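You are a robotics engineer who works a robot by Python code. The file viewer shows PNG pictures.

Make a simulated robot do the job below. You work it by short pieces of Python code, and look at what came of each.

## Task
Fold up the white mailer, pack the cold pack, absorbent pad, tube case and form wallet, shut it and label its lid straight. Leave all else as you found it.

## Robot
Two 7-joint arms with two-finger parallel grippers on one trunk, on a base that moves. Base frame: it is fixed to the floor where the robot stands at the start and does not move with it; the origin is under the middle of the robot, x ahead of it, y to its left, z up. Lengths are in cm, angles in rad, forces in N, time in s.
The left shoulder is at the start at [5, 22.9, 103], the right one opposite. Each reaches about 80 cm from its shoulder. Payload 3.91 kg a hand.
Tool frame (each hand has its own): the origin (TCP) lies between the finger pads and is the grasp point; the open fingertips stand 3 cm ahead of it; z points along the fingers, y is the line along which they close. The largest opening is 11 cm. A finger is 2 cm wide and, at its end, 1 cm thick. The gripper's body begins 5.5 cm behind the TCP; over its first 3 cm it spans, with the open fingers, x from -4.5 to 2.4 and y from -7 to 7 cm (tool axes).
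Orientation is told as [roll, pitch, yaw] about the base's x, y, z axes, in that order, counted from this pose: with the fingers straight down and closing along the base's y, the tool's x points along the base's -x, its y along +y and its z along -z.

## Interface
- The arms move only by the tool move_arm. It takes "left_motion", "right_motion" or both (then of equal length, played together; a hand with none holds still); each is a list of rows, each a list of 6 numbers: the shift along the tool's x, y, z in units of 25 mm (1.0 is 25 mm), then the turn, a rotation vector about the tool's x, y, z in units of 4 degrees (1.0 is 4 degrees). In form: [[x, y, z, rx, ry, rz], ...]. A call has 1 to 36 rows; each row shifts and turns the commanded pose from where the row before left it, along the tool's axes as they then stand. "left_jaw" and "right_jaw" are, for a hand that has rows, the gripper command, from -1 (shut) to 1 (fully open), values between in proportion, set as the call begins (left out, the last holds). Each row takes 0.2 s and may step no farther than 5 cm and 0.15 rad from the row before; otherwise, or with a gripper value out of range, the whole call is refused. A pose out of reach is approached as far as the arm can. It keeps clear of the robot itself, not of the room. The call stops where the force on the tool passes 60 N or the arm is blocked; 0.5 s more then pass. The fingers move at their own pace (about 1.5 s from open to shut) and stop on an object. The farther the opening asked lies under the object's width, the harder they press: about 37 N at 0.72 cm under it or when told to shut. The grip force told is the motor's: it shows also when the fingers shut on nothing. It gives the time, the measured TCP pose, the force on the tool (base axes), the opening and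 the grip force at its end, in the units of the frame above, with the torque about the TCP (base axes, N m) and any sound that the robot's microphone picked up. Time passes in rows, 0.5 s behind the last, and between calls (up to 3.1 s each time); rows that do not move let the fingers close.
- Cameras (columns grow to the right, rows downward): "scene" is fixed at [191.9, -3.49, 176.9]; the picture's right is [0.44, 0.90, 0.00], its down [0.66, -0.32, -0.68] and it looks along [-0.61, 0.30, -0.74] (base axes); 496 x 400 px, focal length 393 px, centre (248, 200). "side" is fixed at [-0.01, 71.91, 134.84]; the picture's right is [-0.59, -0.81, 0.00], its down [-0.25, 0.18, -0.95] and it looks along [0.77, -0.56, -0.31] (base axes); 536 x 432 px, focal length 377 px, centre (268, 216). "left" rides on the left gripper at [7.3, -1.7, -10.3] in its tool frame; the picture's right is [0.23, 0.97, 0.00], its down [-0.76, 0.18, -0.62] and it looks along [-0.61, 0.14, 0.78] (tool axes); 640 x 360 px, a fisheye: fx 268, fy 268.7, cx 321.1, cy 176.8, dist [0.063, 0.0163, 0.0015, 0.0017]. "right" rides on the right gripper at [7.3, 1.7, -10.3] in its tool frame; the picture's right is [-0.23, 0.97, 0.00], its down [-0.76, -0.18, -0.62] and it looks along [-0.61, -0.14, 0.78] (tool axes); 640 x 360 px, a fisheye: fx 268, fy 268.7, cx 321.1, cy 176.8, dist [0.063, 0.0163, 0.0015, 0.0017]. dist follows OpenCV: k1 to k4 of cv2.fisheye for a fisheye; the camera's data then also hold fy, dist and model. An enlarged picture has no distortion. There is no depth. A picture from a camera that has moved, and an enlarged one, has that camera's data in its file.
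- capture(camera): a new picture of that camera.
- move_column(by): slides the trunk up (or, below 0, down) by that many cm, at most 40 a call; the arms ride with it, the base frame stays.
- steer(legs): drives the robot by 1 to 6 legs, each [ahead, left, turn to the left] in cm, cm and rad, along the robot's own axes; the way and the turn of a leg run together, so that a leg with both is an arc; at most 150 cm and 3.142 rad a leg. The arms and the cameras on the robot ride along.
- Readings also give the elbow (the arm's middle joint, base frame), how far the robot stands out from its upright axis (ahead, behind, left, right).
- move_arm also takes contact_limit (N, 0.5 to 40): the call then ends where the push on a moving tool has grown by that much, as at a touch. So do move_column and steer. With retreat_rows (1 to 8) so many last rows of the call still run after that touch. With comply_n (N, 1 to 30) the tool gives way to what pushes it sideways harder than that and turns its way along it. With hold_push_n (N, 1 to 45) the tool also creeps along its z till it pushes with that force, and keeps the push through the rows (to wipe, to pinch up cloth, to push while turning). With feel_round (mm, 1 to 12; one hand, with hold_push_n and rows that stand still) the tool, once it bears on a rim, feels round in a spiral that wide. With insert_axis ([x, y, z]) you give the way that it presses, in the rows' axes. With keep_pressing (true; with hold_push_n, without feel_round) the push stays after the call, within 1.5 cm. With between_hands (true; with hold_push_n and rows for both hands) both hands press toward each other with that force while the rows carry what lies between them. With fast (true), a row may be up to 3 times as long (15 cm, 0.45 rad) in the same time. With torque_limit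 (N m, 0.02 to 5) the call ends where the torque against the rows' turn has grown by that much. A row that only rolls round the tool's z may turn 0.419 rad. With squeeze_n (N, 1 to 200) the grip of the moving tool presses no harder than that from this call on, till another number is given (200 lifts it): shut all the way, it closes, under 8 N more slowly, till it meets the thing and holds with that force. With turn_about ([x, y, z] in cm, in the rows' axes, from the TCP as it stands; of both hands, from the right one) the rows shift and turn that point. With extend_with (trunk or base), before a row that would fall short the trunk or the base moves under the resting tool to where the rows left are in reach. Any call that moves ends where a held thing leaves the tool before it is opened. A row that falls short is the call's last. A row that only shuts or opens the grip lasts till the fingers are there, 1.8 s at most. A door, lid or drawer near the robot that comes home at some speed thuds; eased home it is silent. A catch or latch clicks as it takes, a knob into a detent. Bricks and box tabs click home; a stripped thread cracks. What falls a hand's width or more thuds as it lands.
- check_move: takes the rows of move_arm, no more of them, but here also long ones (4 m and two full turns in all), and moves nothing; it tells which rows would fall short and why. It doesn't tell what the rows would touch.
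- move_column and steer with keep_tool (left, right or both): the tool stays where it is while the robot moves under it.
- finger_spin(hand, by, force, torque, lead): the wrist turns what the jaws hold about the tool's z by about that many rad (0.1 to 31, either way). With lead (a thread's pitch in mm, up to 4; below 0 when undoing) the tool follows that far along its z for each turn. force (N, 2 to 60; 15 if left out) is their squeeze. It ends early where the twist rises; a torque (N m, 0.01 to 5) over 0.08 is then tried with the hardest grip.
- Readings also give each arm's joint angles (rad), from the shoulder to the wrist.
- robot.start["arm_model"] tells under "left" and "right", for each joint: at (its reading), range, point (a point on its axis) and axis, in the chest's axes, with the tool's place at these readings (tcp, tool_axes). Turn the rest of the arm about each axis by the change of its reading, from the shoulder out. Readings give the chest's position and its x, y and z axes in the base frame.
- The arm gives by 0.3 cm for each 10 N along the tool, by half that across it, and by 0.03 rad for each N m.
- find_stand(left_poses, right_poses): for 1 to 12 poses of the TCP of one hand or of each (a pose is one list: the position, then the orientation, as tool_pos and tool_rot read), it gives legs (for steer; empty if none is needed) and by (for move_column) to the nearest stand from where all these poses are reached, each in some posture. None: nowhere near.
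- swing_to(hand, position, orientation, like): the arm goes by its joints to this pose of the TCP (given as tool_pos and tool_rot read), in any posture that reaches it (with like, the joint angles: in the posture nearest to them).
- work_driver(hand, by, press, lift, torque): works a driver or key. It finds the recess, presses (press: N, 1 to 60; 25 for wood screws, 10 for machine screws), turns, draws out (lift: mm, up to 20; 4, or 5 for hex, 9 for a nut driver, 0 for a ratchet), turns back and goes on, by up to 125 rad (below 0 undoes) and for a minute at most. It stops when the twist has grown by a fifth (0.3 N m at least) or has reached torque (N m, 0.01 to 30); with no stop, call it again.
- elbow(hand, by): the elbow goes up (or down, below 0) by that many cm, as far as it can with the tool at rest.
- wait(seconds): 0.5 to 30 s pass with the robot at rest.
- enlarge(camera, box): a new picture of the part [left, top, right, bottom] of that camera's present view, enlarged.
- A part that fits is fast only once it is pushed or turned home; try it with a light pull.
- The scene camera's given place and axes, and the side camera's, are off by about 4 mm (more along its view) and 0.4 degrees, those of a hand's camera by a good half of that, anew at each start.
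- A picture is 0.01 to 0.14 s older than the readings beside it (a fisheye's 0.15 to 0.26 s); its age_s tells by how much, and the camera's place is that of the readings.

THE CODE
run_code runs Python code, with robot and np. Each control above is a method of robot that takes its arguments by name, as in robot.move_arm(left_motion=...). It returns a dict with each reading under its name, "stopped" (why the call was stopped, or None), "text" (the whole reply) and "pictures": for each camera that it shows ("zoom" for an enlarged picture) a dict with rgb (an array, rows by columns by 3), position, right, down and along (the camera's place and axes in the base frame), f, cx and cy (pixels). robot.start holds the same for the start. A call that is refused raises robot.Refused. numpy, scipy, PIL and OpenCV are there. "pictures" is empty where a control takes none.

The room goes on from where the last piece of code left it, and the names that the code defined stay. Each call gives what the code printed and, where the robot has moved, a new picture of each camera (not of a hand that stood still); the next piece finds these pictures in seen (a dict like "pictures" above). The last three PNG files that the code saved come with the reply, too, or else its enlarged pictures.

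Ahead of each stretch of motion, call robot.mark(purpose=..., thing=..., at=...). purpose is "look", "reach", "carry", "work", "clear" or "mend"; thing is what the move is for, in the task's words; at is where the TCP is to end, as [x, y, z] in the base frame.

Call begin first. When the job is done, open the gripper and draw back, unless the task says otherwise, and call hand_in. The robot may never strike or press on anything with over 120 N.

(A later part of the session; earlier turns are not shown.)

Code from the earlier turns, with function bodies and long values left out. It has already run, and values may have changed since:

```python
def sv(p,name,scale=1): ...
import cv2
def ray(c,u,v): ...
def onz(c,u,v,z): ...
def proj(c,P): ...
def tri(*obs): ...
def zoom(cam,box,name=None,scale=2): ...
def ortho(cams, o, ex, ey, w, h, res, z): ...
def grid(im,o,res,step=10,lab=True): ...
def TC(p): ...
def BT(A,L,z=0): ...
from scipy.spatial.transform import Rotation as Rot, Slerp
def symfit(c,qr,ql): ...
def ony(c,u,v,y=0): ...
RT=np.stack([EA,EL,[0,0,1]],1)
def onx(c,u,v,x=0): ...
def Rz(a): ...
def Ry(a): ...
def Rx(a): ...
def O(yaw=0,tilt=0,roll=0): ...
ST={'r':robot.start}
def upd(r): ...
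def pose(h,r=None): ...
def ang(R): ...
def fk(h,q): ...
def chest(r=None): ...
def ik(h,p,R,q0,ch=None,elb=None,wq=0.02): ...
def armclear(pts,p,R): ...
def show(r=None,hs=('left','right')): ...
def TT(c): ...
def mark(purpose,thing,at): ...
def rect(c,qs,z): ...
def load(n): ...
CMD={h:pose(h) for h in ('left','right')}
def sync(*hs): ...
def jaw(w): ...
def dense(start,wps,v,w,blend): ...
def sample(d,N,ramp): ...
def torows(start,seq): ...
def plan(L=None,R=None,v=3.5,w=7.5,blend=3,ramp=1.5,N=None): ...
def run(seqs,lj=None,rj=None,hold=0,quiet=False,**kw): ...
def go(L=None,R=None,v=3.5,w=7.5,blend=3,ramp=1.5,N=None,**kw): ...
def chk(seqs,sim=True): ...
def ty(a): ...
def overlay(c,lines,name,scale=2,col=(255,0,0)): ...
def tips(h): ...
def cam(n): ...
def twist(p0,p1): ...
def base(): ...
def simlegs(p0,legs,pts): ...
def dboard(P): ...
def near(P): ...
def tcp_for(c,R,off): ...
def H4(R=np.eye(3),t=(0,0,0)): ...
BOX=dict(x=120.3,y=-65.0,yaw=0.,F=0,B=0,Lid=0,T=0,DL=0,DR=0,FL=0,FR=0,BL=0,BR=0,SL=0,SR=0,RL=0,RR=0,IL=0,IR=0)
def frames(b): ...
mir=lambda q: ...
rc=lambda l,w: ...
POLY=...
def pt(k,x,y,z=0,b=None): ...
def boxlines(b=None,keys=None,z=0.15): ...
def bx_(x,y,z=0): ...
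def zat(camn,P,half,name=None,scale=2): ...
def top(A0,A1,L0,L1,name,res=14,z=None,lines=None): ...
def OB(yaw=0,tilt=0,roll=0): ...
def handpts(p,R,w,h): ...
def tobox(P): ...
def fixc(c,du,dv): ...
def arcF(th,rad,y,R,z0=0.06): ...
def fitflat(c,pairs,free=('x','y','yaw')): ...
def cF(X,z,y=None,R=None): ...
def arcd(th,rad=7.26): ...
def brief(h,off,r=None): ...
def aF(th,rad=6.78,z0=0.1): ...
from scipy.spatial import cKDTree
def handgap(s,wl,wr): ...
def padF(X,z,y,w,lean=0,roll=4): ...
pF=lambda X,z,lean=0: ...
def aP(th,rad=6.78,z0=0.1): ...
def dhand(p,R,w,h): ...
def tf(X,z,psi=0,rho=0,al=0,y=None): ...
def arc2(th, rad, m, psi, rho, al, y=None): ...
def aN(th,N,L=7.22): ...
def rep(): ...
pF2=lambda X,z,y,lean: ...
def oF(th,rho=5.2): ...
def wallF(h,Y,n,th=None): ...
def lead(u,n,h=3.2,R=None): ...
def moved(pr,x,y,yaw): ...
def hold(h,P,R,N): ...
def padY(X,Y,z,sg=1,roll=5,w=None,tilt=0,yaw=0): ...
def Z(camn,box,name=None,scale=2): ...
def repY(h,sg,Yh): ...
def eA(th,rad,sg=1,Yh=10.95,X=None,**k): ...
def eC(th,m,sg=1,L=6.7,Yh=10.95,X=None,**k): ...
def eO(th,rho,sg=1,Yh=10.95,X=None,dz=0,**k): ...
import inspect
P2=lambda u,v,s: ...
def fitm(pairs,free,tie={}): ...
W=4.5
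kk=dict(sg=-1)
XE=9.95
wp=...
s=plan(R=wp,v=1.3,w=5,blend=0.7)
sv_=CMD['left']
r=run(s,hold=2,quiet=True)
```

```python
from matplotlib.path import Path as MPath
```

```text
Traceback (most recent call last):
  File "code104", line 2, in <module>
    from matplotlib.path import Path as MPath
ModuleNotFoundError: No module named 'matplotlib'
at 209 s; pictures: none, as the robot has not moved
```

```python
from scipy.optimize import minimize
def samp(k_,st=0.3):
    P=np.array(POLY[k_],float);E=np.concatenate([P[i]+np.linspace(0,1,max(2,int(np.linalg.norm(P[(i+1)%len(P)]-P[i])/st*2)))[:,None]*(P[(i+1)%len(P)]-P[i]) for i in range(len(P))])
    lo,hi=P.min(0),P.max(0);G=np.array([(x,y) for x in np.arange(lo[0],hi[0],st) for y in np.arange(lo[1],hi[1],st) if cv2.pointPolygonTest(P.astype(np.float32),(float(x),float(y)),False)>0]).reshape(-1,2)
    Q=np.concatenate([E,G]);return np.c_[Q,np.zeros(len(Q)),np.ones(len(Q))]
SP={k_:samp(k_) for k_ in POLY}
def ppts(keys,b=None):
    f=frames(b or BOX);return np.concatenate([(SP[k_]@f[k_].T)[:,:3] for k_ in keys])
def sdbox(q,lo,hi):
    c_=(np.array(lo)+hi)/2;h_=(np.array(hi)-lo)/2;d=np.abs(q-c_)-h_
    return np.linalg.norm(np.maximum(d,0),axis=1)+np.minimum(d.max(1),0)
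def handsd(P,p,R,w,parts=False):
    "signed distance of points to the parts of a hand: +y finger, -y finger, body"
    q=(P-p)@R;o=[]
    for s_ in (1,-1):
        z=q*[1,s_,1];o.append(np.minimum.reduce([sdbox(z,(-1,w/2,0.2),(1,w/2+1,3)),sdbox(z,(-1.05,w/2,-5.5),(1.05,w/2+1.45,0.2)),sdbox(z,(-1.3,w/2,-7.3),(1.3,w/2+1.5,-4.6))]))
    o.append(np.minimum(sdbox(q,(-2.4,-5.7,-10.8),(2.4,5.7,-5.5)),sdbox(q,(-4.5,-1.7,-10.2),(-2.4,1.7,-5.8))))
    return o if parts else np.minimum.reduce(o)
def qsim(path,free,rest,kk_,keys,b0,bounds,sub=4,verbose=True):
    "frictionless quasi-static model: path = [(p,R,w)]"
    v=np.array([b0[f] for f in free],float);out=[]
    for i in range(len(path)):
        a=path[max(i-1,0)];c_=path[i]
        for t in np.linspace(0,1,sub+1)[1:]:
            p=a[0]+t*(c_[0]-a[0]);R=a[1]@Rot.from_rotvec(t*Rot.from_matrix(a[1].T@c_[1]).as_rotvec()).as_matrix();w=a[2]+t*(c_[2]-a[2])
            def E(x):
                b=dict(b0);b.update(zip(free,x));P=ppts(keys,b);P=P[np.linalg.norm(P-p,axis=1)<12]
                d=handsd(P,p,R,w)-0.15 if len(P) else np.array([1.])
                return sum(0.5*k1*(xx-r_)**2 for k1,xx,r_ in zip(kk_,x,rest))*np.pi/180+1.0*min(d.min(),0)**2*3
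            for it in range(6):
                bd=[(max(lo,x-3),min(hi,x+3)) for x,(lo,hi) in zip(v,bounds)]
                nv=minimize(E,v,method='Powell',bounds=bd,options=dict(xtol=.1,ftol=1e-3,maxiter=3)).x
                dn=np.abs(nv-v).max();v=nv
                if dn<2.5: break
        b=dict(b0);b.update(zip(free,v));out.append(v.copy())
        if verbose: print(i,tobox(p+R@[0,0,3]).round(1),'w%.1f'%w,dict(zip(free,v.round(0))),{k_:[round(float(x.min()),1) for x in handsd(ppts([k_],b),p,R,w,True)] for k_ in keys})
    return out
BOX['BR']=86
RF=OB(-90,0,0)@ty(22)
print(RF[:,2],RF[:,1])
def leadR(X,Y,z,w,R=None): R=RF if R is None else R;return (tcp_for(bx_(X,Y,z),R,[0,w/2+.5,3]),R)
wF=9.5
swR=[leadR(-12.0,-15.6,3.3,wF),leadR(-7.5,-15.9,3.0,wF),leadR(-4.3,-14.3,3.0,wF),leadR(-3.1,-11.3,3.2,wF),leadR(-3.6,-8.4,3.3,wF),leadR(-4.0,-6.6,3.3,wF)]
endF=(tcp_for(bx_(-6.9,-6.6,3.3),RF,[0,0,3]),RF)
c0_=CMD['right'];CMD['right']=swR[0];s2=plan(R=swR[1:],v=1.3,blend=1.2)['right'];CMD['right']=c0_
path=[(*swR[0],wF)]+[(*x,wF) for x in s2]+[(s2[-1][0]+f*(endF[0]-s2[-1][0]),RF,wF+f*(1.0-wF)) for f in (.25,.5,.75,1)]
import time;t0=time.time()
o=qsim(path,('F','FR'),(58,0),(0.0037,0.0007),['F','FR'],dict(BOX),[(0,91),(0,170)],sub=3);print(time.time()-t0)
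```

```text
[ 0.02  0.37 -0.93] [ 1.   -0.06  0.  ]
0 [-17.2 -15.6   3.3] w9.5 {'F': np.float64(58.0), 'FR': np.float64(0.0)} {'F': [4.1, 11.9, 8.1], 'FR': [0.7, 11.3, 6.3]}
1 [-16.8 -15.6   3.3] w9.5 {'F': np.float64(58.0), 'FR': np.float64(0.0)} {'F': [4.0, 11.5, 8.1], 'FR': [0.4, 10.8, 6.2]}
2 [-15.6 -15.7   3.2] w9.5 {'F': np.float64(64.0), 'FR': np.float64(4.0)} {'F': [3.9, 11.1, 7.9], 'FR': [0.1, 10.4, 5.8]}
3 [-14.3 -15.8   3.1] w9.5 {'F': np.float64(70.0), 'FR': np.float64(5.0)} {'F': [3.9, 10.6, 7.7], 'FR': [-0.2, 10.0, 5.5]}
4 [-13.1 -15.8   3. ] w9.5 {'F': np.float64(74.0), 'FR': np.float64(6.0)} {'F': [3.9, 10.0, 7.5], 'FR': [-0.5, 9.2, 5.3]}
5 [-11.9 -15.5   3. ] w9.5 {'F': np.float64(58.0), 'FR': np.float64(0.0)} {'F': [4.0, 7.2, 7.8], 'FR': [1.3, 5.9, 5.9]}
6 [-10.8 -14.9   3. ] w9.5 {'F': np.float64(58.0), 'FR': np.float64(0.0)} {'F': [4.0, 6.0, 7.4], 'FR': [2.3, 4.7, 5.7]}
7 [ -9.7 -14.2   3. ] w9.5 {'F': np.float64(58.0), 'FR': np.float64(0.0)} {'F': [4.2, 4.8, 7.0], 'FR': [3.2, 3.7, 5.4]}
8 [ -9.1 -13.1   3.1] w9.5 {'F': np.float64(58.0), 'FR': np.float64(0.0)} {'F': [4.3, 3.6, 6.5], 'FR': [3.7, 3.0, 5.1]}
9 [ -8.6 -12.    3.2] w9.5 {'F': np.float64(58.0), 'FR': np.float64(0.0)} {'F': [4.5, 2.7, 6.0], 'FR': [4.2, 2.6, 4.7]}
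10 [ -8.5 -10.7   3.2] w9.5 {'F': np.float64(58.0), 'FR': np.float64(0.0)} {'F': [4.4, 2.3, 5.6], 'FR': [4.3, 2.4, 4.4]}
11 [-8.7 -9.5  3.3] w9.5 {'F': np.float64(58.0), 'FR': np.float64(0.0)} {'F': [4.2, 2.5, 5.2], 'FR': [4.2, 2.6, 4.2]}
12 [-8.9 -8.2  3.3] w9.5 {'F': np.float64(58.0), 'FR': np.float64(0.0)} {'F': [4.0, 2.7, 4.8], 'FR': [4.4, 2.8, 3.9]}
13 [-9.2 -7.   3.3] w9.5 {'F': np.float64(58.0), 'FR': np.float64(0.0)} {'F': [3.8, 3.0, 4.3], 'FR': [4.8, 3.4, 3.8]}
14 [-9.3 -6.6  3.3] w9.5 {'F': np.float64(58.0), 'FR': np.float64(0.0)} {'F': [3.7, 3.1, 4.2], 'FR': [5.1, 3.7, 3.8]}
15 [-8.7 -6.6  3.3] w7.4 {'F': np.float64(58.0), 'FR': np.float64(0.0)} {'F': [3.3, 1.4, 4.2], 'FR': [4.8, 2.4, 3.8]}
16 [-8.1 -6.6  3.3] w5.2 {'F': np.float64(62.0), 'FR': np.float64(0.0)} {'F': [2.8, 0.1, 4.0], 'FR': [4.4, 1.9, 3.6]}
17 [-7.5 -6.6  3.3] w3.1 {'F': np.float64(76.0), 'FR': np.float64(0.0)} {'F': [1.9, 0.1, 3.4], 'FR': [3.3, 1.6, 3.0]}
18 [-6.9 -6.6  3.3] w1.0 {'F': np.float64(89.0), 'FR': np.float64(0.0)} {'F': [0.8, 0.1, 3.2], 'FR': [1.8, 1.5, 2.8]}
16.796566247940063
at 209 s; pictures: none, as the robot has not moved
```

```python
import itertools
def qsim(path,free,rest,kk_,keys,b0,bounds,step=0.15,verbose=True,dq=1.0):
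    v=np.array([b0[f] for f in free],float);out=[];nb=[np.array(x)*dq for x in itertools.product((-1,0,1),repeat=len(free))]
    lo=np.array([x[0] for x in bounds]);hi=np.array([x[1] for x in bounds])
    for i in range(len(path)):
        a=path[max(i-1,0)];c_=path[i];rv=Rot.from_matrix(a[1].T@c_[1]).as_rotvec()
        sub=max(1,int((np.linalg.norm(c_[0]-a[0])+abs(c_[2]-a[2])/2+6*np.linalg.norm(rv))/step))
        for t in np.linspace(0,1,sub+1)[1:]:
            p=a[0]+t*(c_[0]-a[0]);R=a[1]@Rot.from_rotvec(t*rv).as_matrix();w=a[2]+t*(c_[2]-a[2]);memo={}
            def E(x):
                key=tuple(x.round(2))
                if key not in memo:
                    b=dict(b0);b.update(zip(free,x));P=ppts(keys,b);P=P[np.linalg.norm(P-p,axis=1)<11]
                    d=handsd(P,p,R,w).min()-0.15 if len(P) else 1.
                    memo[key]=sum(0.5*k1*(xx-r_)**2 for k1,xx,r_ in zip(kk_,x,rest))*np.pi/180+0.12*min(d,0)**2
                return memo[key]
            for it in range(60):
                cs=[np.clip(v+d_,lo,hi) for d_ in nb];j=int(np.argmin([E(x) for x in cs]))
                if E(cs[j])>=E(v)-1e-9: break
                v=cs[j]
        b=dict(b0);b.update(zip(free,v));out.append(v.copy())
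        if verbose: print(i,tobox(p+R@[0,0,3]).round(1),'w%.1f'%w,[int(x) for x in v],{k_:[round(float(x.min()),1) for x in handsd(ppts([k_],b),p,R,w,True)] for k_ in keys})
    return out
t0=time.time()
o=qsim(path,('F','FR'),(58,0),(0.0037,0.0007),['F','FR'],dict(BOX),[(0,91),(0,170)]);print(time.time()-t0)
```

```text
0 [-17.2 -15.6   3.3] w9.5 [57, 0] {'F': [4.1, 11.9, 8.2], 'FR': [0.7, 11.2, 6.3]}
1 [-16.8 -15.6   3.3] w9.5 [57, 0] {'F': [4.0, 11.5, 8.1], 'FR': [0.4, 10.8, 6.3]}
2 [-15.6 -15.7   3.2] w9.5 [61, 6] {'F': [3.9, 10.8, 8.0], 'FR': [0.1, 10.4, 5.8]}
3 [-14.3 -15.8   3.1] w9.5 [69, 5] {'F': [3.9, 10.6, 7.7], 'FR': [-0.2, 10.0, 5.5]}
4 [-13.1 -15.8   3. ] w9.5 [73, 10] {'F': [3.9, 10.0, 7.5], 'FR': [-0.4, 9.5, 5.2]}
5 [-11.9 -15.5   3. ] w9.5 [57, 0] {'F': [4.0, 7.2, 7.8], 'FR': [1.3, 5.9, 5.9]}
6 [-10.8 -14.9   3. ] w9.5 [57, 0] {'F': [4.0, 6.0, 7.4], 'FR': [2.3, 4.7, 5.7]}
7 [ -9.7 -14.2   3. ] w9.5 [57, 0] {'F': [4.2, 4.7, 7.0], 'FR': [3.2, 3.7, 5.5]}
8 [ -9.1 -13.1   3.1] w9.5 [57, 0] {'F': [4.3, 3.6, 6.5], 'FR': [3.8, 3.0, 5.1]}
9 [ -8.6 -12.    3.2] w9.5 [57, 0] {'F': [4.5, 2.6, 6.1], 'FR': [4.2, 2.5, 4.8]}
10 [ -8.5 -10.7   3.2] w9.5 [57, 0] {'F': [4.4, 2.3, 5.7], 'FR': [4.3, 2.4, 4.4]}
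11 [-8.7 -9.5  3.3] w9.5 [57, 0] {'F': [4.2, 2.4, 5.2], 'FR': [4.2, 2.5, 4.2]}
12 [-8.9 -8.2  3.3] w9.5 [57, 0] {'F': [4.0, 2.7, 4.8], 'FR': [4.4, 2.8, 3.9]}
13 [-9.2 -7.   3.3] w9.5 [57, 0] {'F': [3.8, 2.9, 4.3], 'FR': [4.9, 3.4, 3.8]}
14 [-9.3 -6.6  3.3] w9.5 [57, 0] {'F': [3.7, 3.0, 4.2], 'FR': [5.1, 3.7, 3.8]}
15 [-8.7 -6.6  3.3] w7.4 [57, 0] {'F': [3.3, 1.4, 4.2], 'FR': [4.8, 2.4, 3.9]}
16 [-8.1 -6.6  3.3] w5.2 [61, 0] {'F': [2.8, 0.2, 4.0], 'FR': [4.4, 1.9, 3.6]}
17 [-7.5 -6.6  3.3] w3.1 [75, 0] {'F': [1.9, 0.1, 3.4], 'FR': [3.4, 1.6, 3.0]}
18 [-6.9 -6.6  3.3] w1.0 [88, 0] {'F': [0.8, 0.1, 3.2], 'FR': [1.8, 1.5, 2.8]}
6.012587308883667
at 209 s; pictures: none, as the robot has not moved
```

```python
src=inspect.getsource(qsim).replace("d=handsd(P,p,R,w).min()-0.15 if len(P) else 1.","d=handsd(P,p,R,w)-0.15 if len(P) else np.array([1.])").replace("0.12*min(d,0)**2","0.6*(np.minimum(d,0)**2).sum()")
exec(src)
t0=time.time()
o=qsim(path,('F','FR'),(58,0),(0.0037,0.0007),['F','FR'],dict(BOX),[(0,91),(0,170)],step=0.1);print(time.time()-t0)
```

```text
0 [-17.2 -15.6   3.3] w9.5 [57, 0] {'F': [4.1, 11.9, 8.2], 'FR': [0.7, 11.2, 6.3]}
1 [-16.8 -15.6   3.3] w9.5 [57, 0] {'F': [4.0, 11.5, 8.1], 'FR': [0.4, 10.8, 6.3]}
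2 [-15.6 -15.7   3.2] w9.5 [62, 5] {'F': [3.9, 10.9, 7.9], 'FR': [0.1, 10.4, 5.8]}
3 [-14.3 -15.8   3.1] w9.5 [75, 0] {'F': [4.0, 11.3, 7.5], 'FR': [-0.2, 10.3, 5.4]}
4 [-13.1 -15.8   3. ] w9.5 [63, 33] {'F': [3.9, 8.9, 7.8], 'FR': [0.2, 9.0, 5.0]}
5 [-11.9 -15.5   3. ] w9.5 [62, 43] {'F': [3.9, 7.7, 7.6], 'FR': [0.2, 7.7, 4.6]}
6 [-10.8 -14.9   3. ] w9.5 [63, 52] {'F': [3.9, 6.5, 7.2], 'FR': [0.2, 6.6, 4.4]}
7 [ -9.7 -14.2   3. ] w9.5 [57, 64] {'F': [4.2, 4.7, 7.0], 'FR': [0.2, 4.8, 4.1]}
8 [ -9.1 -13.1   3.1] w9.5 [58, 77] {'F': [4.3, 3.7, 6.4], 'FR': [0.1, 3.7, 4.0]}
9 [ -8.6 -12.    3.2] w9.5 [57, 91] {'F': [4.5, 2.6, 6.1], 'FR': [0.2, 2.7, 4.2]}
10 [ -8.5 -10.7   3.2] w9.5 [58, 105] {'F': [4.4, 2.4, 5.6], 'FR': [0.2, 2.5, 4.3]}
11 [-8.7 -9.5  3.3] w9.5 [56, 118] {'F': [4.2, 2.3, 5.3], 'FR': [0.1, 2.4, 4.4]}
12 [-8.9 -8.2  3.3] w9.5 [54, 129] {'F': [4.1, 2.4, 5.0], 'FR': [0.1, 2.5, 4.5]}
13 [-9.2 -7.   3.3] w9.5 [53, 139] {'F': [3.9, 2.5, 4.6], 'FR': [0.1, 3.1, 4.5]}
14 [-9.3 -6.6  3.3] w9.5 [51, 142] {'F': [3.8, 2.4, 4.6], 'FR': [0.1, 3.2, 4.6]}
15 [-8.7 -6.6  3.3] w7.4 [52, 144] {'F': [3.4, 0.9, 4.6], 'FR': [0.1, 1.9, 4.6]}
16 [-8.1 -6.6  3.3] w5.2 [61, 150] {'F': [2.8, 0.2, 4.0], 'FR': [0.2, 1.1, 4.1]}
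17 [-7.5 -6.6  3.3] w3.1 [75, 160] {'F': [1.9, 0.1, 3.4], 'FR': [0.1, 0.7, 3.5]}
18 [-6.9 -6.6  3.3] w1.0 [88, 170] {'F': [0.8, 0.1, 3.2], 'FR': [-0.1, 0.4, 3.3]}
14.322225570678711
at 209 s; pictures: none, as the robot has not moved
```

```python
W=4.5
wp=[eO(135,5.4,roll=22,**kk),eO(105,5.8,roll=16,**kk),padY(XE,12.8,8.3,roll=14,**kk),(tcp_for(bx_(-1,-14.5,9.0),OB(-45)@ty(14),[0,0,3]),OB(-45)@ty(14)),leadR(-11.6,-15.6,8.0,W),leadR(-12.2,-15.6,3.3,W)]
s=plan(R=wp,v=2.8,w=8,blend=1.8);chk(s)
def hg(s,wl,wr):
    sv_=dict(CMD)
    for h in ('left','right'):
        if h not in s: CMD[h]=pose(h)
    g=handgap(s,wl,wr);CMD.update(sv_);return g.round(1)
print(hg(s,8,W))
print([round(float(handsd(ppts(['F','FR']),p,R,W).min()),1) for p,R in s['right']])
c0_=CMD['right'];CMD['right']=s['right'][-1];s2=plan(R=swR[1:],v=1.2,blend=1.2);CMD['right']=c0_
print(hg(s2,8,9.5),hg({'right':[endF]},8,1))
q=np.array(ST['r']['right_joint angles'])
for a in s['right']+s2['right']+[endF]:
    q,e,pts=ik('right',*a,q)
    if e>0.05: print('err',e)
print(q)
```

```text
18 rows: every row is in reach
  right q [ 1.15  1.45 -1.83  2.31 -1.85  0.8  -0.64] err 0.00 elb [ 58.89 -98.96 123.57] minclr [93.5 94.2 94.5 95.5]
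[ 4.7  5.1  6.4  7.7  7.5  7.4  7.6  7.4  7.3  7.3  8.2  9.2 10.5 11.9 13.5 14.7 13.8 13.5]
[16.2, 16.7, 17.3, 17.3, 15.7, 14.0, 12.2, 10.6, 8.9, 7.2, 5.1, 3.4, 2.6, 3.0, 2.1, 1.2, 0.8, 0.8]
[13.5 13.4 13.  12.3 11.5 10.5  9.4  8.4  7.3  6.4  5.6  4.6  4.3] [3.2]
[ 1.21  1.04 -1.75  2.08 -1.82  0.89 -0.43]
at 209 s; pictures: scene, side
```

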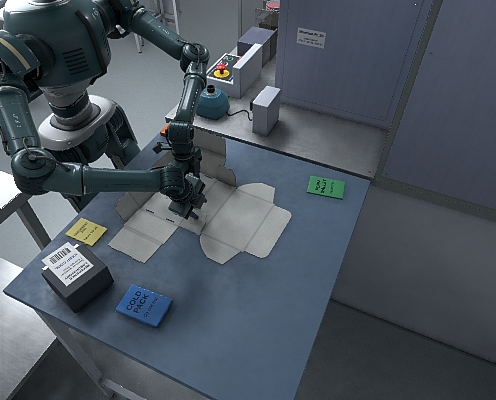

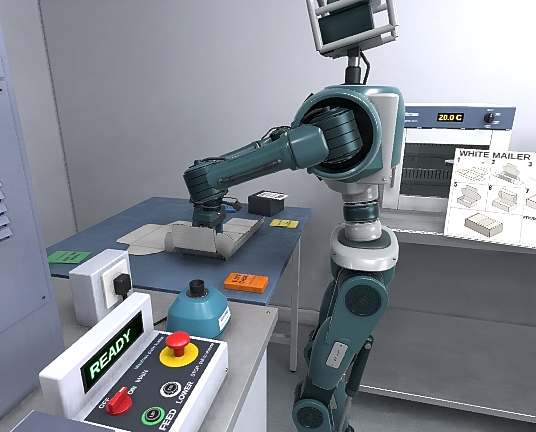

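```python
mark('reach','white mailer: right front ear',s['right'][-1][0])
r=run(s,quiet=True);brief('right',[0,W/2+.5,3])
ok=np.linalg.norm(r['right_ft_force'])<2.5 and not r['stopped']
if ok:
    mark('work','white mailer: right front ear',swR[-1][0])
    r=go(R=[leadR(-9.2,-15.8,3.1,wF)]+swR[1:],v=1.2,blend=1.2,rj=wF,quiet=True);brief('right',[0,wF/2+.5,3])
brief('left',[0,0,3])
c3=zat('scene',bx_(0,-9,3),48,'a.png')
```

```text
right at [-12.09 -15.67   3.08] cmd [-12.2 -15.6   3.3] F [-0.28 -0.05  0.3 ] M [-0.03  0.01  0.  ] w 4.51  []
right at [-3.84 -6.7   3.18] cmd [-4.  -6.6  3.3] F [-0.24 -0.69  0.1 ] M [-0.01 -0.02 -0.01] w 9.56  []
left at [0.56 3.67 0.33] cmd [ 0.53  3.7  -1.38] F [-4.72  6.3  38.4 ] M [0.04 0.18 0.02] w 7.91  []
at 217 s; pictures: scene, right, side, a.png
```

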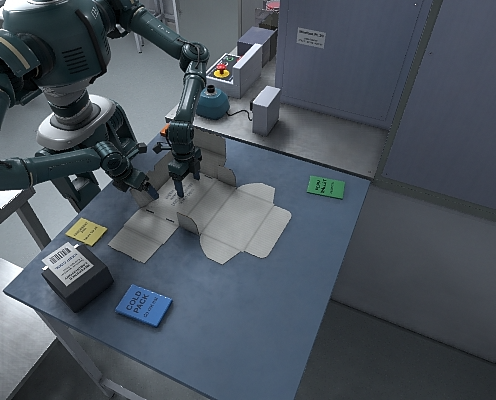

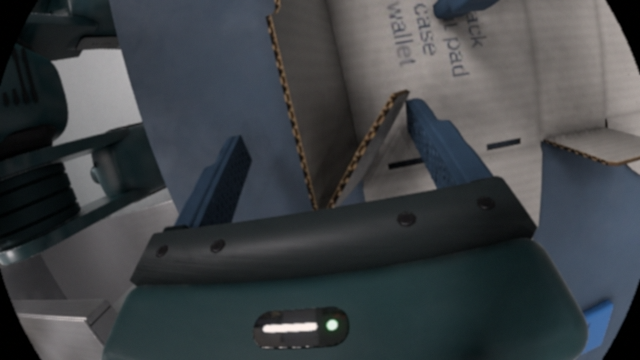

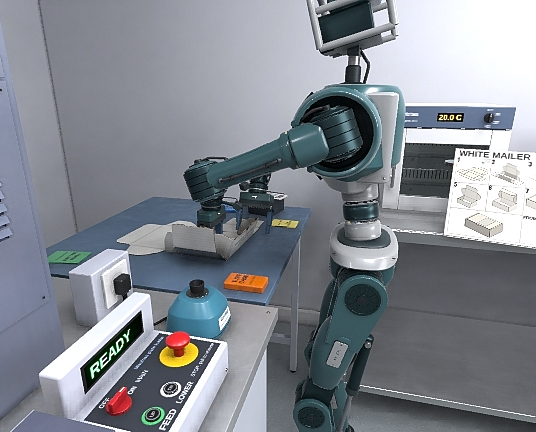

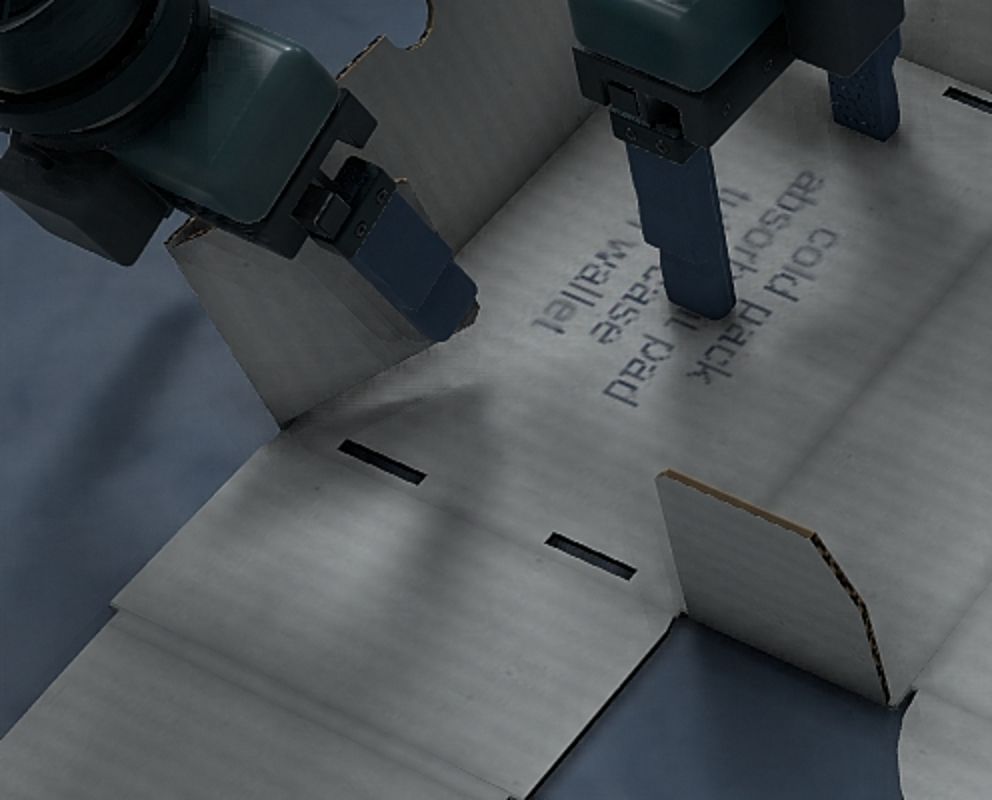

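```python
endF=(tcp_for(bx_(-7.15,-6.9,3.3),RF,[0,0,3]),RF)
mark('work','white mailer: right front ear',endF[0])
r=go(R=[endF],N=5,ramp=0,rj=0,squeeze_n=9,hold=3,quiet=True);brief('right',[0,0,3]);print(r['right_grip_force']);brief('left',[0,0,3])
c3=zat('scene',bx_(3,-9,3),48,None)
overlay(c3,boxlines(dict(BOX,F=90),keys=['floor','SR','F','B'])+[l for a in (80,86,92) for l in boxlines(dict(BOX,BR=a),['BR'],z=0)],'a.png',scale=1.3)
```

```text
right at [-6.91 -7.06  3.11] cmd [-7.15 -6.9   3.3 ] F [ 0.33 -1.09  0.1 ] M [-0.01 -0.01 -0.05] w 6.31  []
0.1
left at [0.56 3.67 0.33] cmd [ 0.53  3.7  -1.38] F [-4.35  6.65 38.7 ] M [-0.    0.17  0.04] w 7.91  []
at 219 s; pictures: scene, right, side, a.png
```

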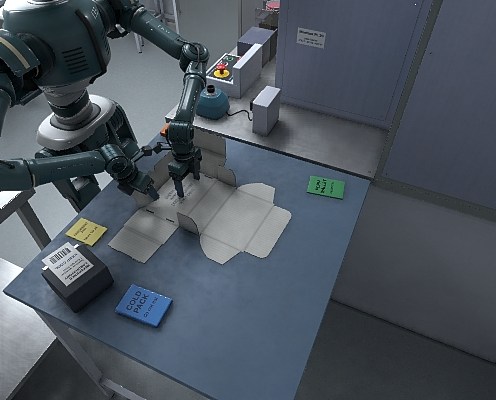

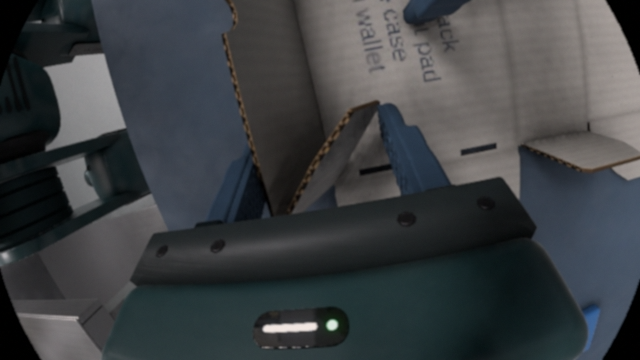

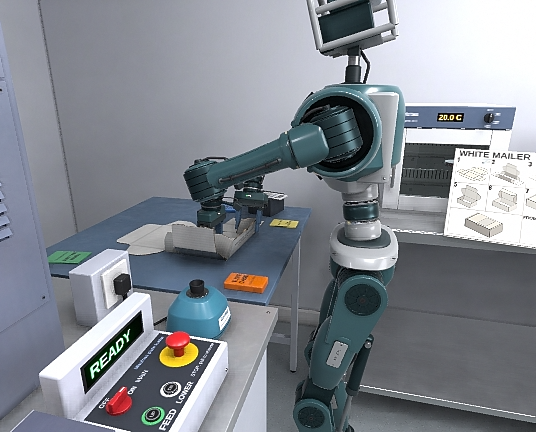

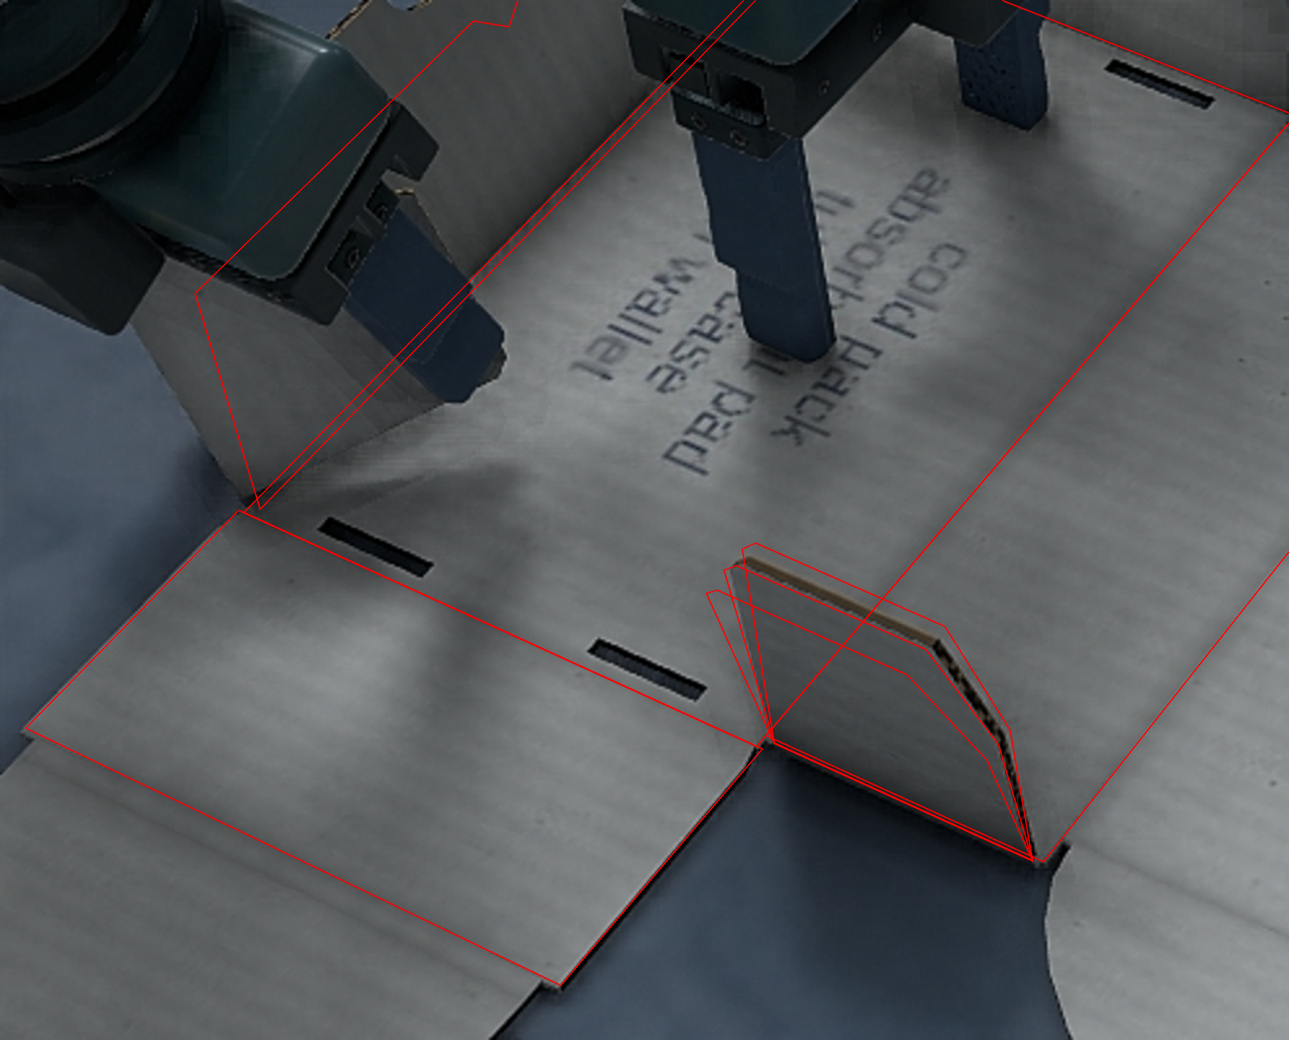

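```python
print(ST['r']['text'])
rr=robot.capture(camera='right');print({k_:v for k_,v in rr.items() if k_ not in('pictures','text')});print(rr['text'])
sv(cam('right'),'a.png',1.5)
```

```text
time_s: 219.3
left_tool_pos: [103.17, 18.35, 89.31]
left_tool_rot: [0.001, -0.003, 0.613]
left_ft_force: [-7.4, 2.9, 38.7]
left_mean force: [-7.21, 2.48, 38.86]
left_still pressing with: 38
left_torque: [-0.1, 0.14, 0.04]
left_grip_width: 7.91
left_grip_force: 0.0
left_joint angles: [1.192, 0.017, -1.662, 1.246, -1.908, 1.367, -1.951]
left_elbow: [78.0, 33.0, 114.93]
right_tool_pos: [103.94, 4.35, 91.87]
right_tool_rot: [0.006, 0.385, -0.953]
right_ft_force: [0.9, -0.7, 0.1]
right_mean force: [0.44, 0.37, 0.29]
right_torque: [0.0, -0.01, -0.05]
right_grip_width: 6.31
right_grip_force: 0.1
right_joint angles: [1.194, 1.051, -1.744, 2.086, -1.834, 0.883, -0.436]
right_elbow: [113.69, -29.07, 119.89]
right joints allow a turn about the tool's z of: [3.491, -2.618]
trunk travel left (down, up): [-48.4, 1.9]
robot x, y, heading: [66.13, -5.53, 0.703]
stands out: [48.3, 29.5, 29.5, 55.1]
chest position: [65.82, -5.6, 126.53]
chest axes: [[0.7601, 0.6498, 0.0031], [-0.6498, 0.7601, -0.001], [-0.0031, -0.0012, 1.0]]
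stops so far: 2
{'stopped': None, 'taken': ''}
taken
at 219 s; pictures: a.png
```

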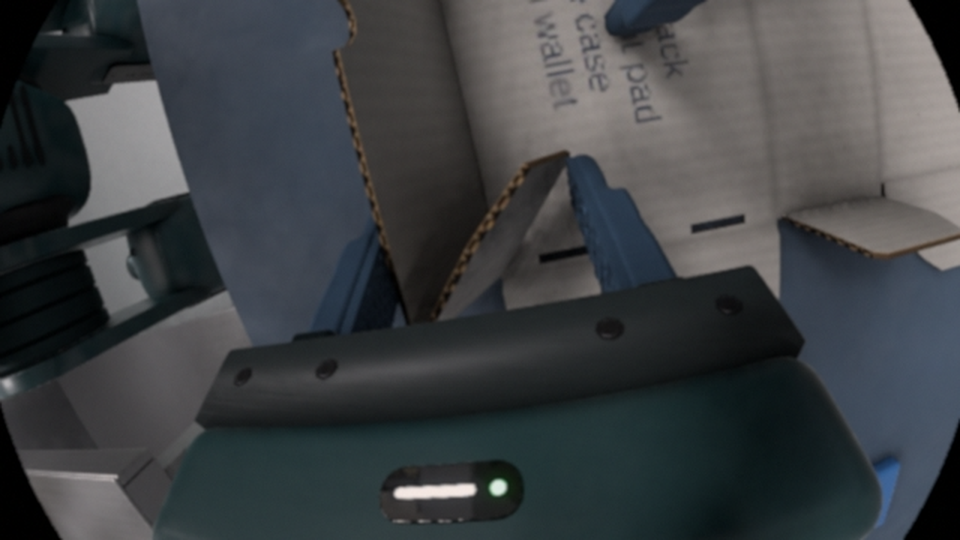

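```python
r=run({'right':[CMD['right']]},rj=1.15,squeeze_n=200,hold=1,quiet=True);brief('right',[0,0,3]);print(r['right_grip_force']);brief('left',[0,0,3])
c3=zat('scene',bx_(0,-3,3),52,None)
overlay(c3,boxlines(dict(BOX,F=90,FR=170),keys=['floor','F','FR','FL'],z=0),'a.png',scale=1.3)
```

```text
right at [-6.86 -7.03  3.06] cmd [-7.15 -6.9   3.3 ] F [-1.02  0.11  0.2 ] M [-0.01 -0.04  0.  ] w 1.18  []
0.8
left at [0.57 3.66 0.33] cmd [ 0.53  3.7  -1.38] F [-3.55  6.57 39.2 ] M [0.05 0.16 0.03] w 7.91  []
at 225 s; pictures: scene, right, side, a.png
```

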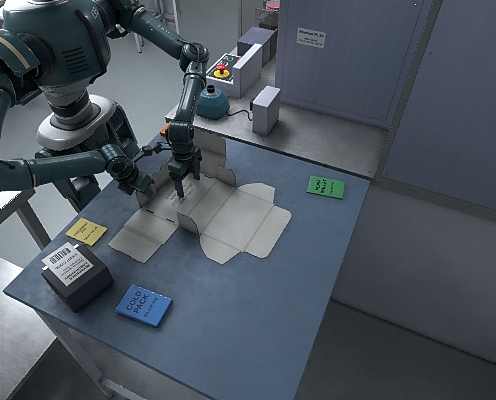

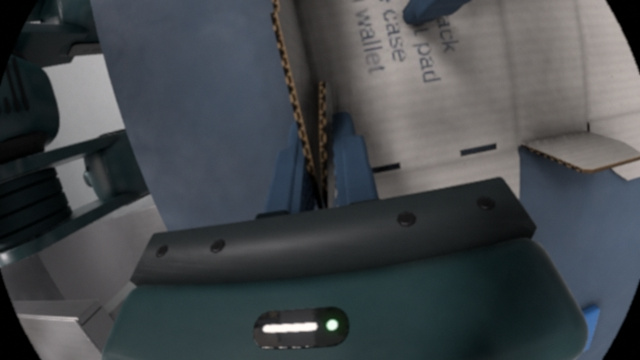

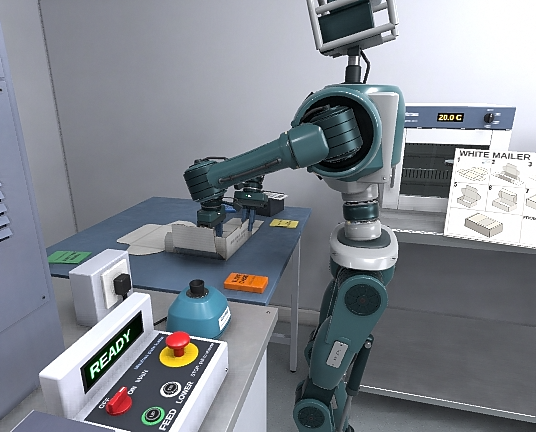

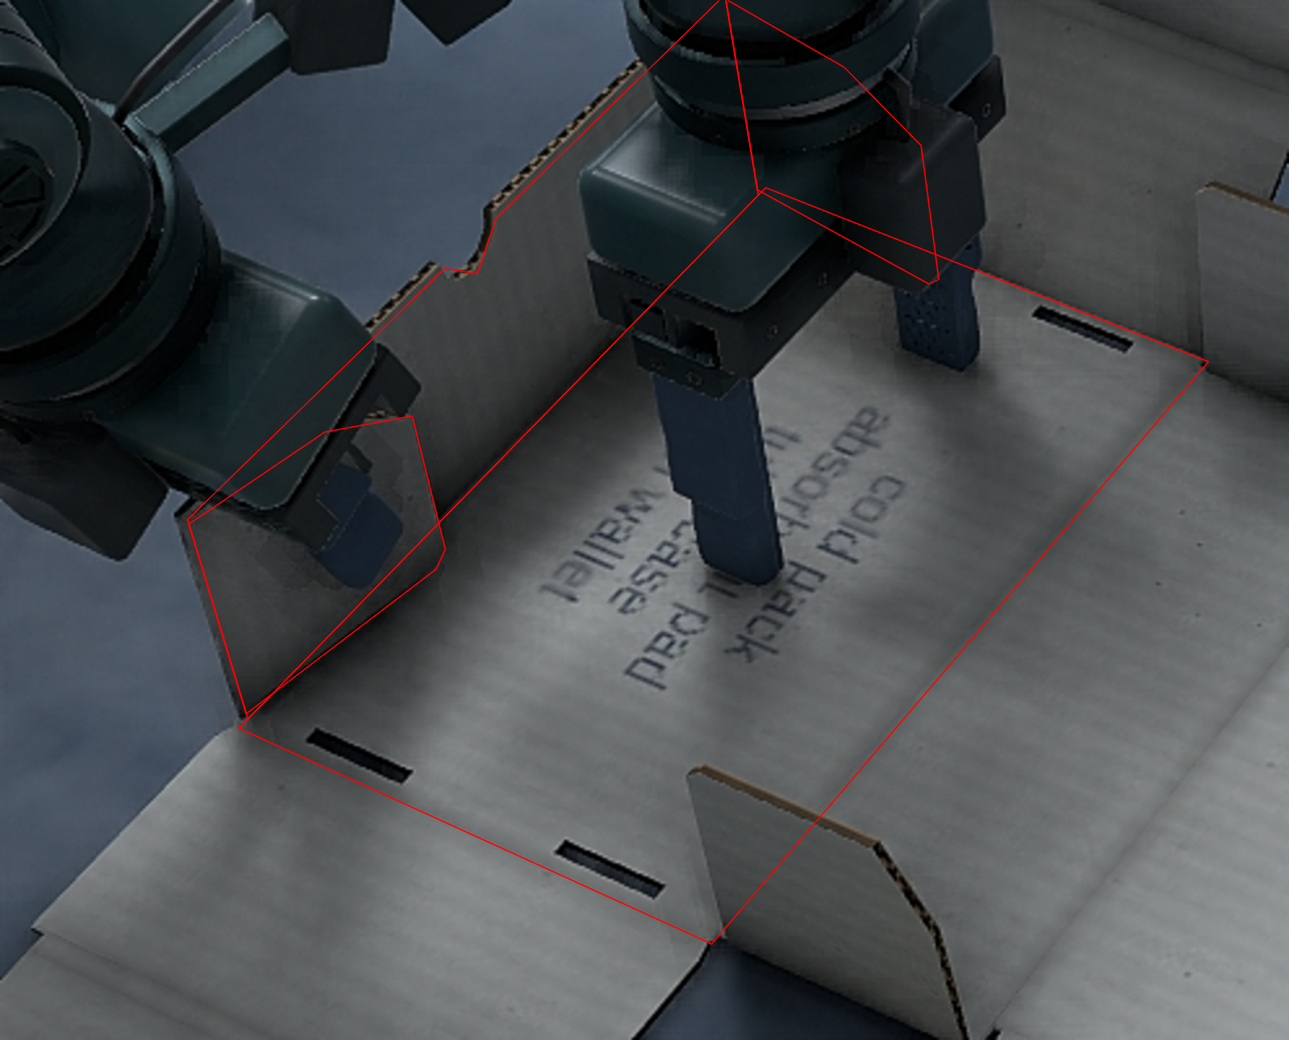

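```python
BOX.update(BR=88,FR=88,F=60)
def fp(X,z,b,w=11,Y=-10.95): R=OB(-90,0,-b);return (tcp_for(bx_(X,Y,z),R,[0,w/2,3]),R)
def fA(psi,rho,b,**k): t=np.radians(psi);return fp(7.15+rho*np.cos(t),0.15+rho*np.sin(t),b,**k)
p,R=CMD['right']
wp=[(p-3.5*R[:,2]+[0,0,2.2],R),(tcp_for(bx_(0,-10.5,10),OB(-90)@ty(8),[0,0,3]),OB(-90)@ty(8)),fp(14.8,8.6,3),fp(14.75,3.7,4)]
s=plan(R=wp,v=2.6,w=6,blend=2);chk(s);print(hg(s,8,11))
print([round(float(handsd(ppts(['F','FR','BR']),p,R,11).min()),1) for p,R in s['right']])
arc=[(27,7.15,4),(35,7.1,4),(45,7.1,4.5),(60,7.15,6),(75,7.2,8),(90,7.2,9.5),(105,7.2,10),(119,7.2,10)]
for a in arc:
    p,R=fA(*a);b=dict(BOX,B=min(90,a[0]-27.5));p=p+0.45*Rz(BOX['yaw'])@[np.cos(np.radians(a[0])),0,np.sin(np.radians(a[0]))]
    H=dhand(p,R,11,'right');HLp=dhand(*pose('left'),8,'left')
    print(a,'near',tobox(p+R@[0,-5.5,3]).round(1),'lid',cKDTree(ppts(['B','Lid','DR','T'],b)).query(H)[0].min().round(1),'FR',handsd(ppts(['FR'],b),p,R,11).min().round(1),'hands',hg({'right':[(p,R)]},8,11),'left-box',cKDTree(ppts(['B','Lid','DL','T','BL'],b)).query(HLp)[0].min().round(1))
```

```text
12 rows: every row is in reach
  right q [ 1.36  0.63 -1.72  1.35 -1.62  1.32 -0.74] err 0.00 elb [ 79.11 -84.71 121.  ] minclr [93.5 94.2 94.5 95.5]
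[3.7 4.2 4.3 3.1 2.  1.4 2.1 3.6 5.5 6.9 6.6 6.6]
[1.9, 1.9, 2.2, 2.2, 1.4, 1.6, 1.6, 2.3, 2.1, 2.0, 0.8, 0.8]
(27, 7.15, 4) near [  2.9 -11.    4.4] lid 3.4 FR 3.6 hands [6.4] left-box 5.5
(35, 7.1, 4) near [  2.4 -11.    5.2] lid 3.3 FR 3.3 hands [5.8] left-box 4.8
(45, 7.1, 4.5) near [  1.5 -11.    6.4] lid 3.1 FR 3.1 hands [5.1] left-box 4.1
(60, 7.15, 6) near [  0.  -11.    7.9] lid 2.9 FR 2.6 hands [4.1] left-box 3.2
(75, 7.2, 8) near [ -1.8 -10.9   9.1] lid 2.7 FR 1.7 hands [3.1] left-box 2.5
(90, 7.2, 9.5) near [ -3.7 -10.9   9.6] lid 2.6 FR 1.5 hands [1.8] left-box 2.3
(105, 7.2, 10) near [ -5.7 -11.    9.4] lid 2.2 FR 1.3 hands [0.7] left-box 2.3
(119, 7.2, 10) near [ -7.4 -11.    8.8] lid 0.4 FR 0.8 hands [0.5] left-box 2.1
at 225 s; pictures: scene, side
```

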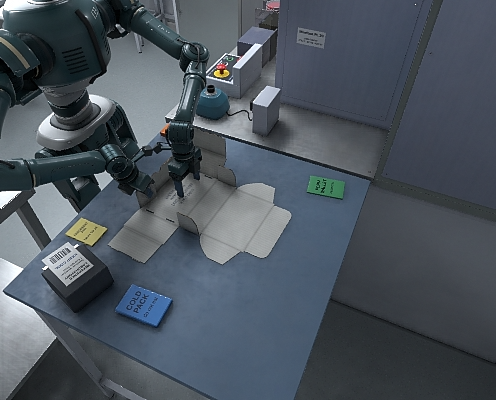

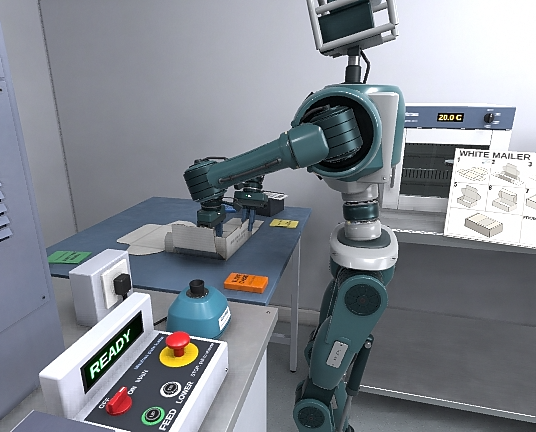

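```python
TL=6
def fp(X,z,b,w=11,Y=-10.95,tl=None): R=Rz(BOX['yaw'])@Rx(TL if tl is None else tl)@O(-90,0,-b);return (tcp_for(bx_(X,Y,z),R,[0,w/2,3]),R)
print(fp(0,0,0)[1][:,2],RF[:,2])
p,R=CMD['right']
Rv=OB(-90)@ty(13)
wp=[(p-3.5*R[:,2]+[0,0,2.2],R),(tcp_for(bx_(0,-10.8,10),Rv,[0,0,3]),Rv),fp(15.0,8.8,3),fp(14.8,3.7,4)]
s=plan(R=wp,v=2.6,w=6,blend=2);chk(s);print(hg(s,8,11))
print([round(float(handsd(ppts(['F','FR','BR']),p,R,11).min()),1) for p,R in s['right']])
print([hg({'right':[fA(*a)]},8,11)[0] for a in arc])
mark('reach','white mailer: back wall, by its right ear',s['right'][-1][0])
r=run({'right':[CMD['right']]+s['right']},rj=11,quiet=True);brief('right',[0,5.5,3])
c3=zat('scene',bx_(3,-9,3),52,None)
overlay(c3,boxlines(keys=['floor','F','FR','BR'],z=0)+tips('right'),'a.png',scale=1.3)
```

```text
[ 0.01  0.1  -0.99] [ 0.02  0.37 -0.93]
12 rows: every row is in reach
  right q [ 1.34  0.68 -1.69  1.36 -1.56  1.26 -0.82] err 0.00 elb [ 78.15 -86.07 120.71] minclr [93.5 94.2 94.5 95.5]
[3.7 4.2 4.4 3.8 3.3 3.1 3.6 4.8 6.6 7.8 7.6 7.6]
[1.9, 1.9, 2.2, 2.1, 1.3, 1.6, 1.7, 2.3, 2.3, 2.2, 0.9, 0.8]
[np.float64(6.7), np.float64(6.2), np.float64(5.7), np.float64(4.9), np.float64(4.0), np.float64(3.1), np.float64(2.1), np.float64(1.6)]
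right at [ 15.07 -11.17   3.49] cmd [ 14.8  -10.95   3.7 ] F [-0.67 -0.26  0.1 ] M [0.01 0.   0.  ] w 11.0  []
at 229 s; pictures: scene, right, side, a.png
```

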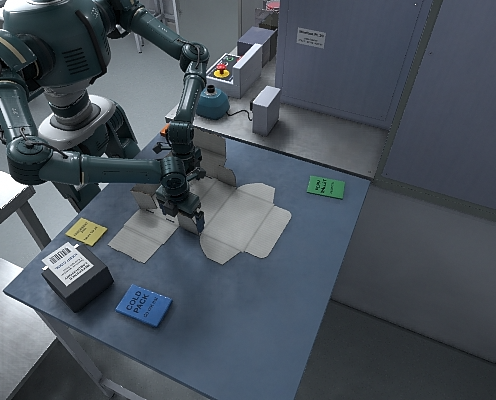

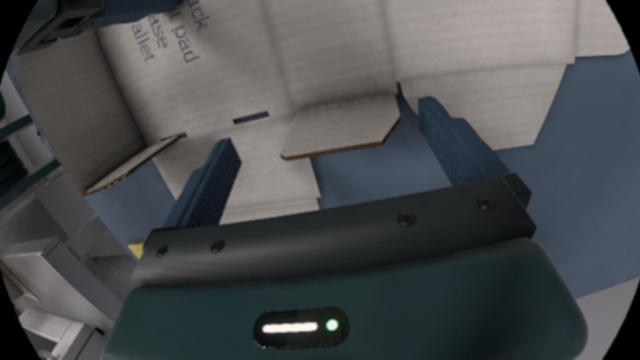

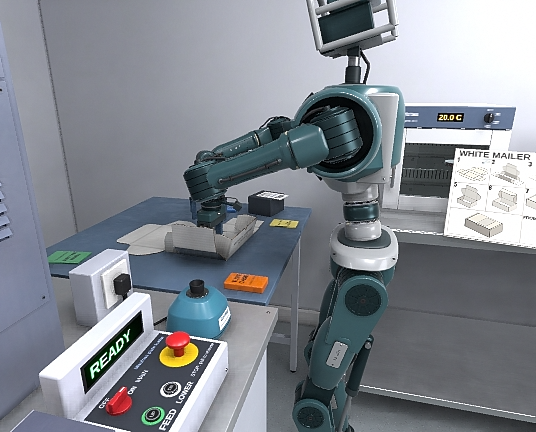

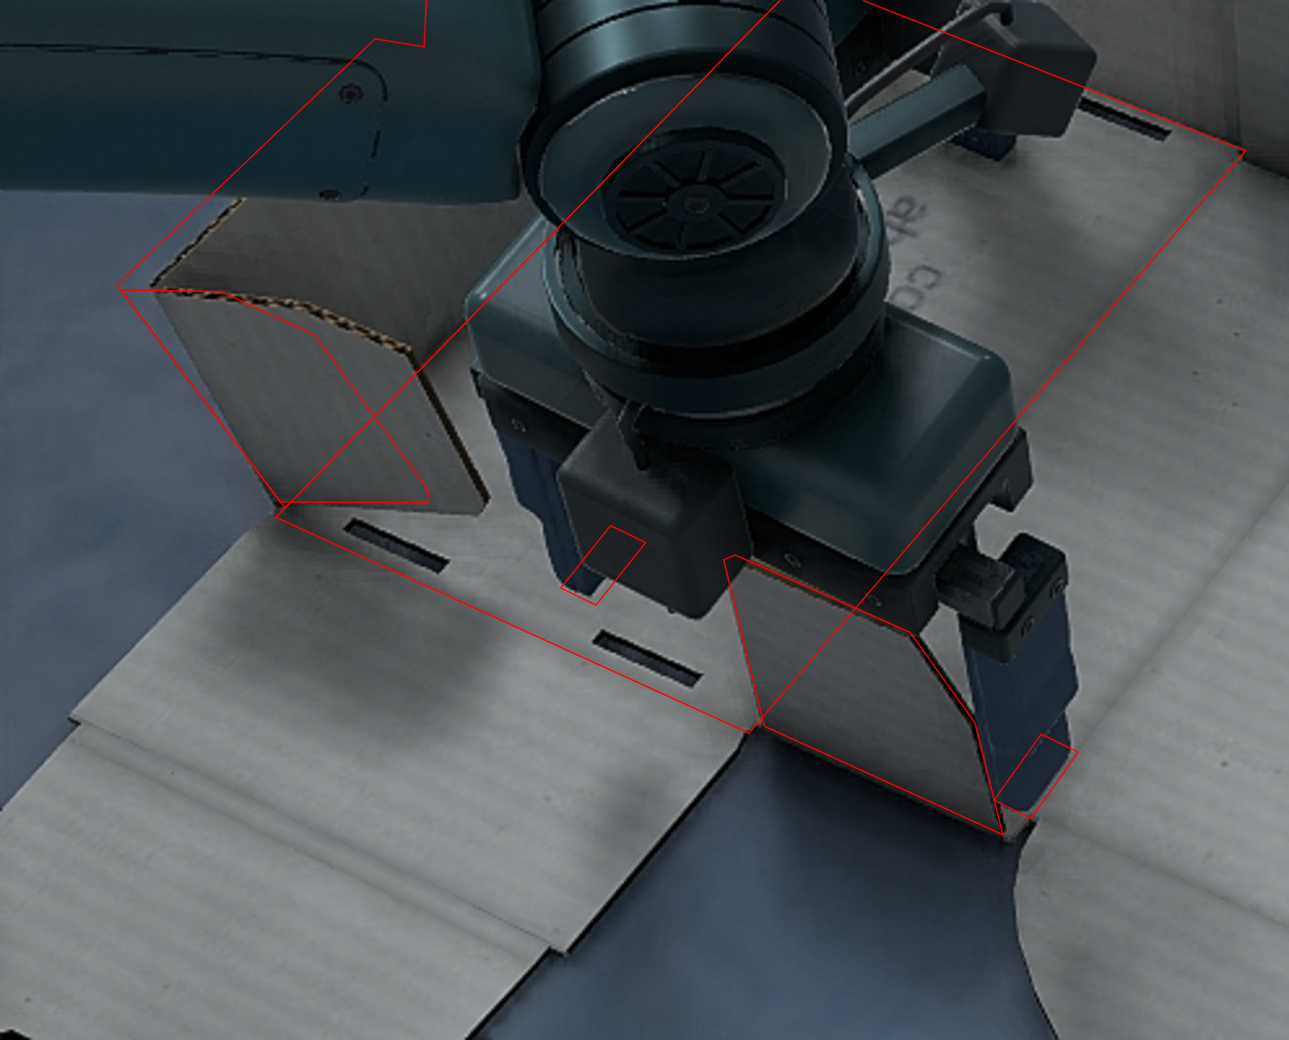

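```python
pairs=[(c3,('FR',(0,-7.0,0),P2(153,289,1.3))),(c3,('FR',(6.7,-5.4,0),P2(409,349,1.3))),(c3,('FR',(6.7,-0.6,0),P2(488,499,1.3))),(c3,('FR',(4.2,-6.8,0),P2(306,302,1.3)))]
fitm(pairs,('F','FR'))
sync('right')
def repB():
    r=ST['r'];p,R=pose('right');c=tobox(p+R@[0,r['right_grip_width']/2,3]);F=Rz(-BOX['yaw'])@RT.T@np.array(r['right_ft_force']);x=c[0]-7.15;z=c[2]-.15;d=np.hypot(x,z)
    print(' far',c,'near',tobox(p+R@[0,-r['right_grip_width']/2,3]),'psi %.1f rad %.2f N %.1f T %.1f'%(np.degrees(np.arctan2(z,x)),d,(F[0]*x+F[2]*z)/d,(F[0]*z-F[2]*x)/d),'F',F,'M',Rz(-BOX['yaw'])@RT.T@np.array(r['right_torque']),'w',r['right_grip_width'],r['stopped'] or '')
wp=[fp(14.0,3.55,4),fA(29,7.15,4)+(0.5,),fA(36,7.1,4)+(0.6,),fA(46,7.1,4.5),fA(56,7.12,5.5),fA(66,7.15,6.5)]
mark('work','white mailer: back wall',wp[-1][0])
r=go(R=wp,v=0.75,ramp=0.6,blend=0.4,quiet=True);repB();brief('left',[0,0,3])
c3=zat('scene',bx_(8,-6,5),52,'a.png')
```

```text
{'F': 72.39, 'FR': 99.06} res [ 5.  2. -0. -0.  2.  0. -4. -1.]
 far [ 10.25 -10.88   7.36] near [ -0.67 -10.96   8.35] psi 66.7 rad 7.85 N 7.9 T 4.0 F [6.86 0.16 5.7 ] M [-0.01 -0.53  0.02] w 10.97 
left at [0.67 3.62 0.34] cmd [ 0.53  3.7  -1.38] F [-4.64  5.38 38.1 ] M [0.06 0.18 0.02] w 7.93  []
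at 232 s; pictures: scene, right, side, a.png
```

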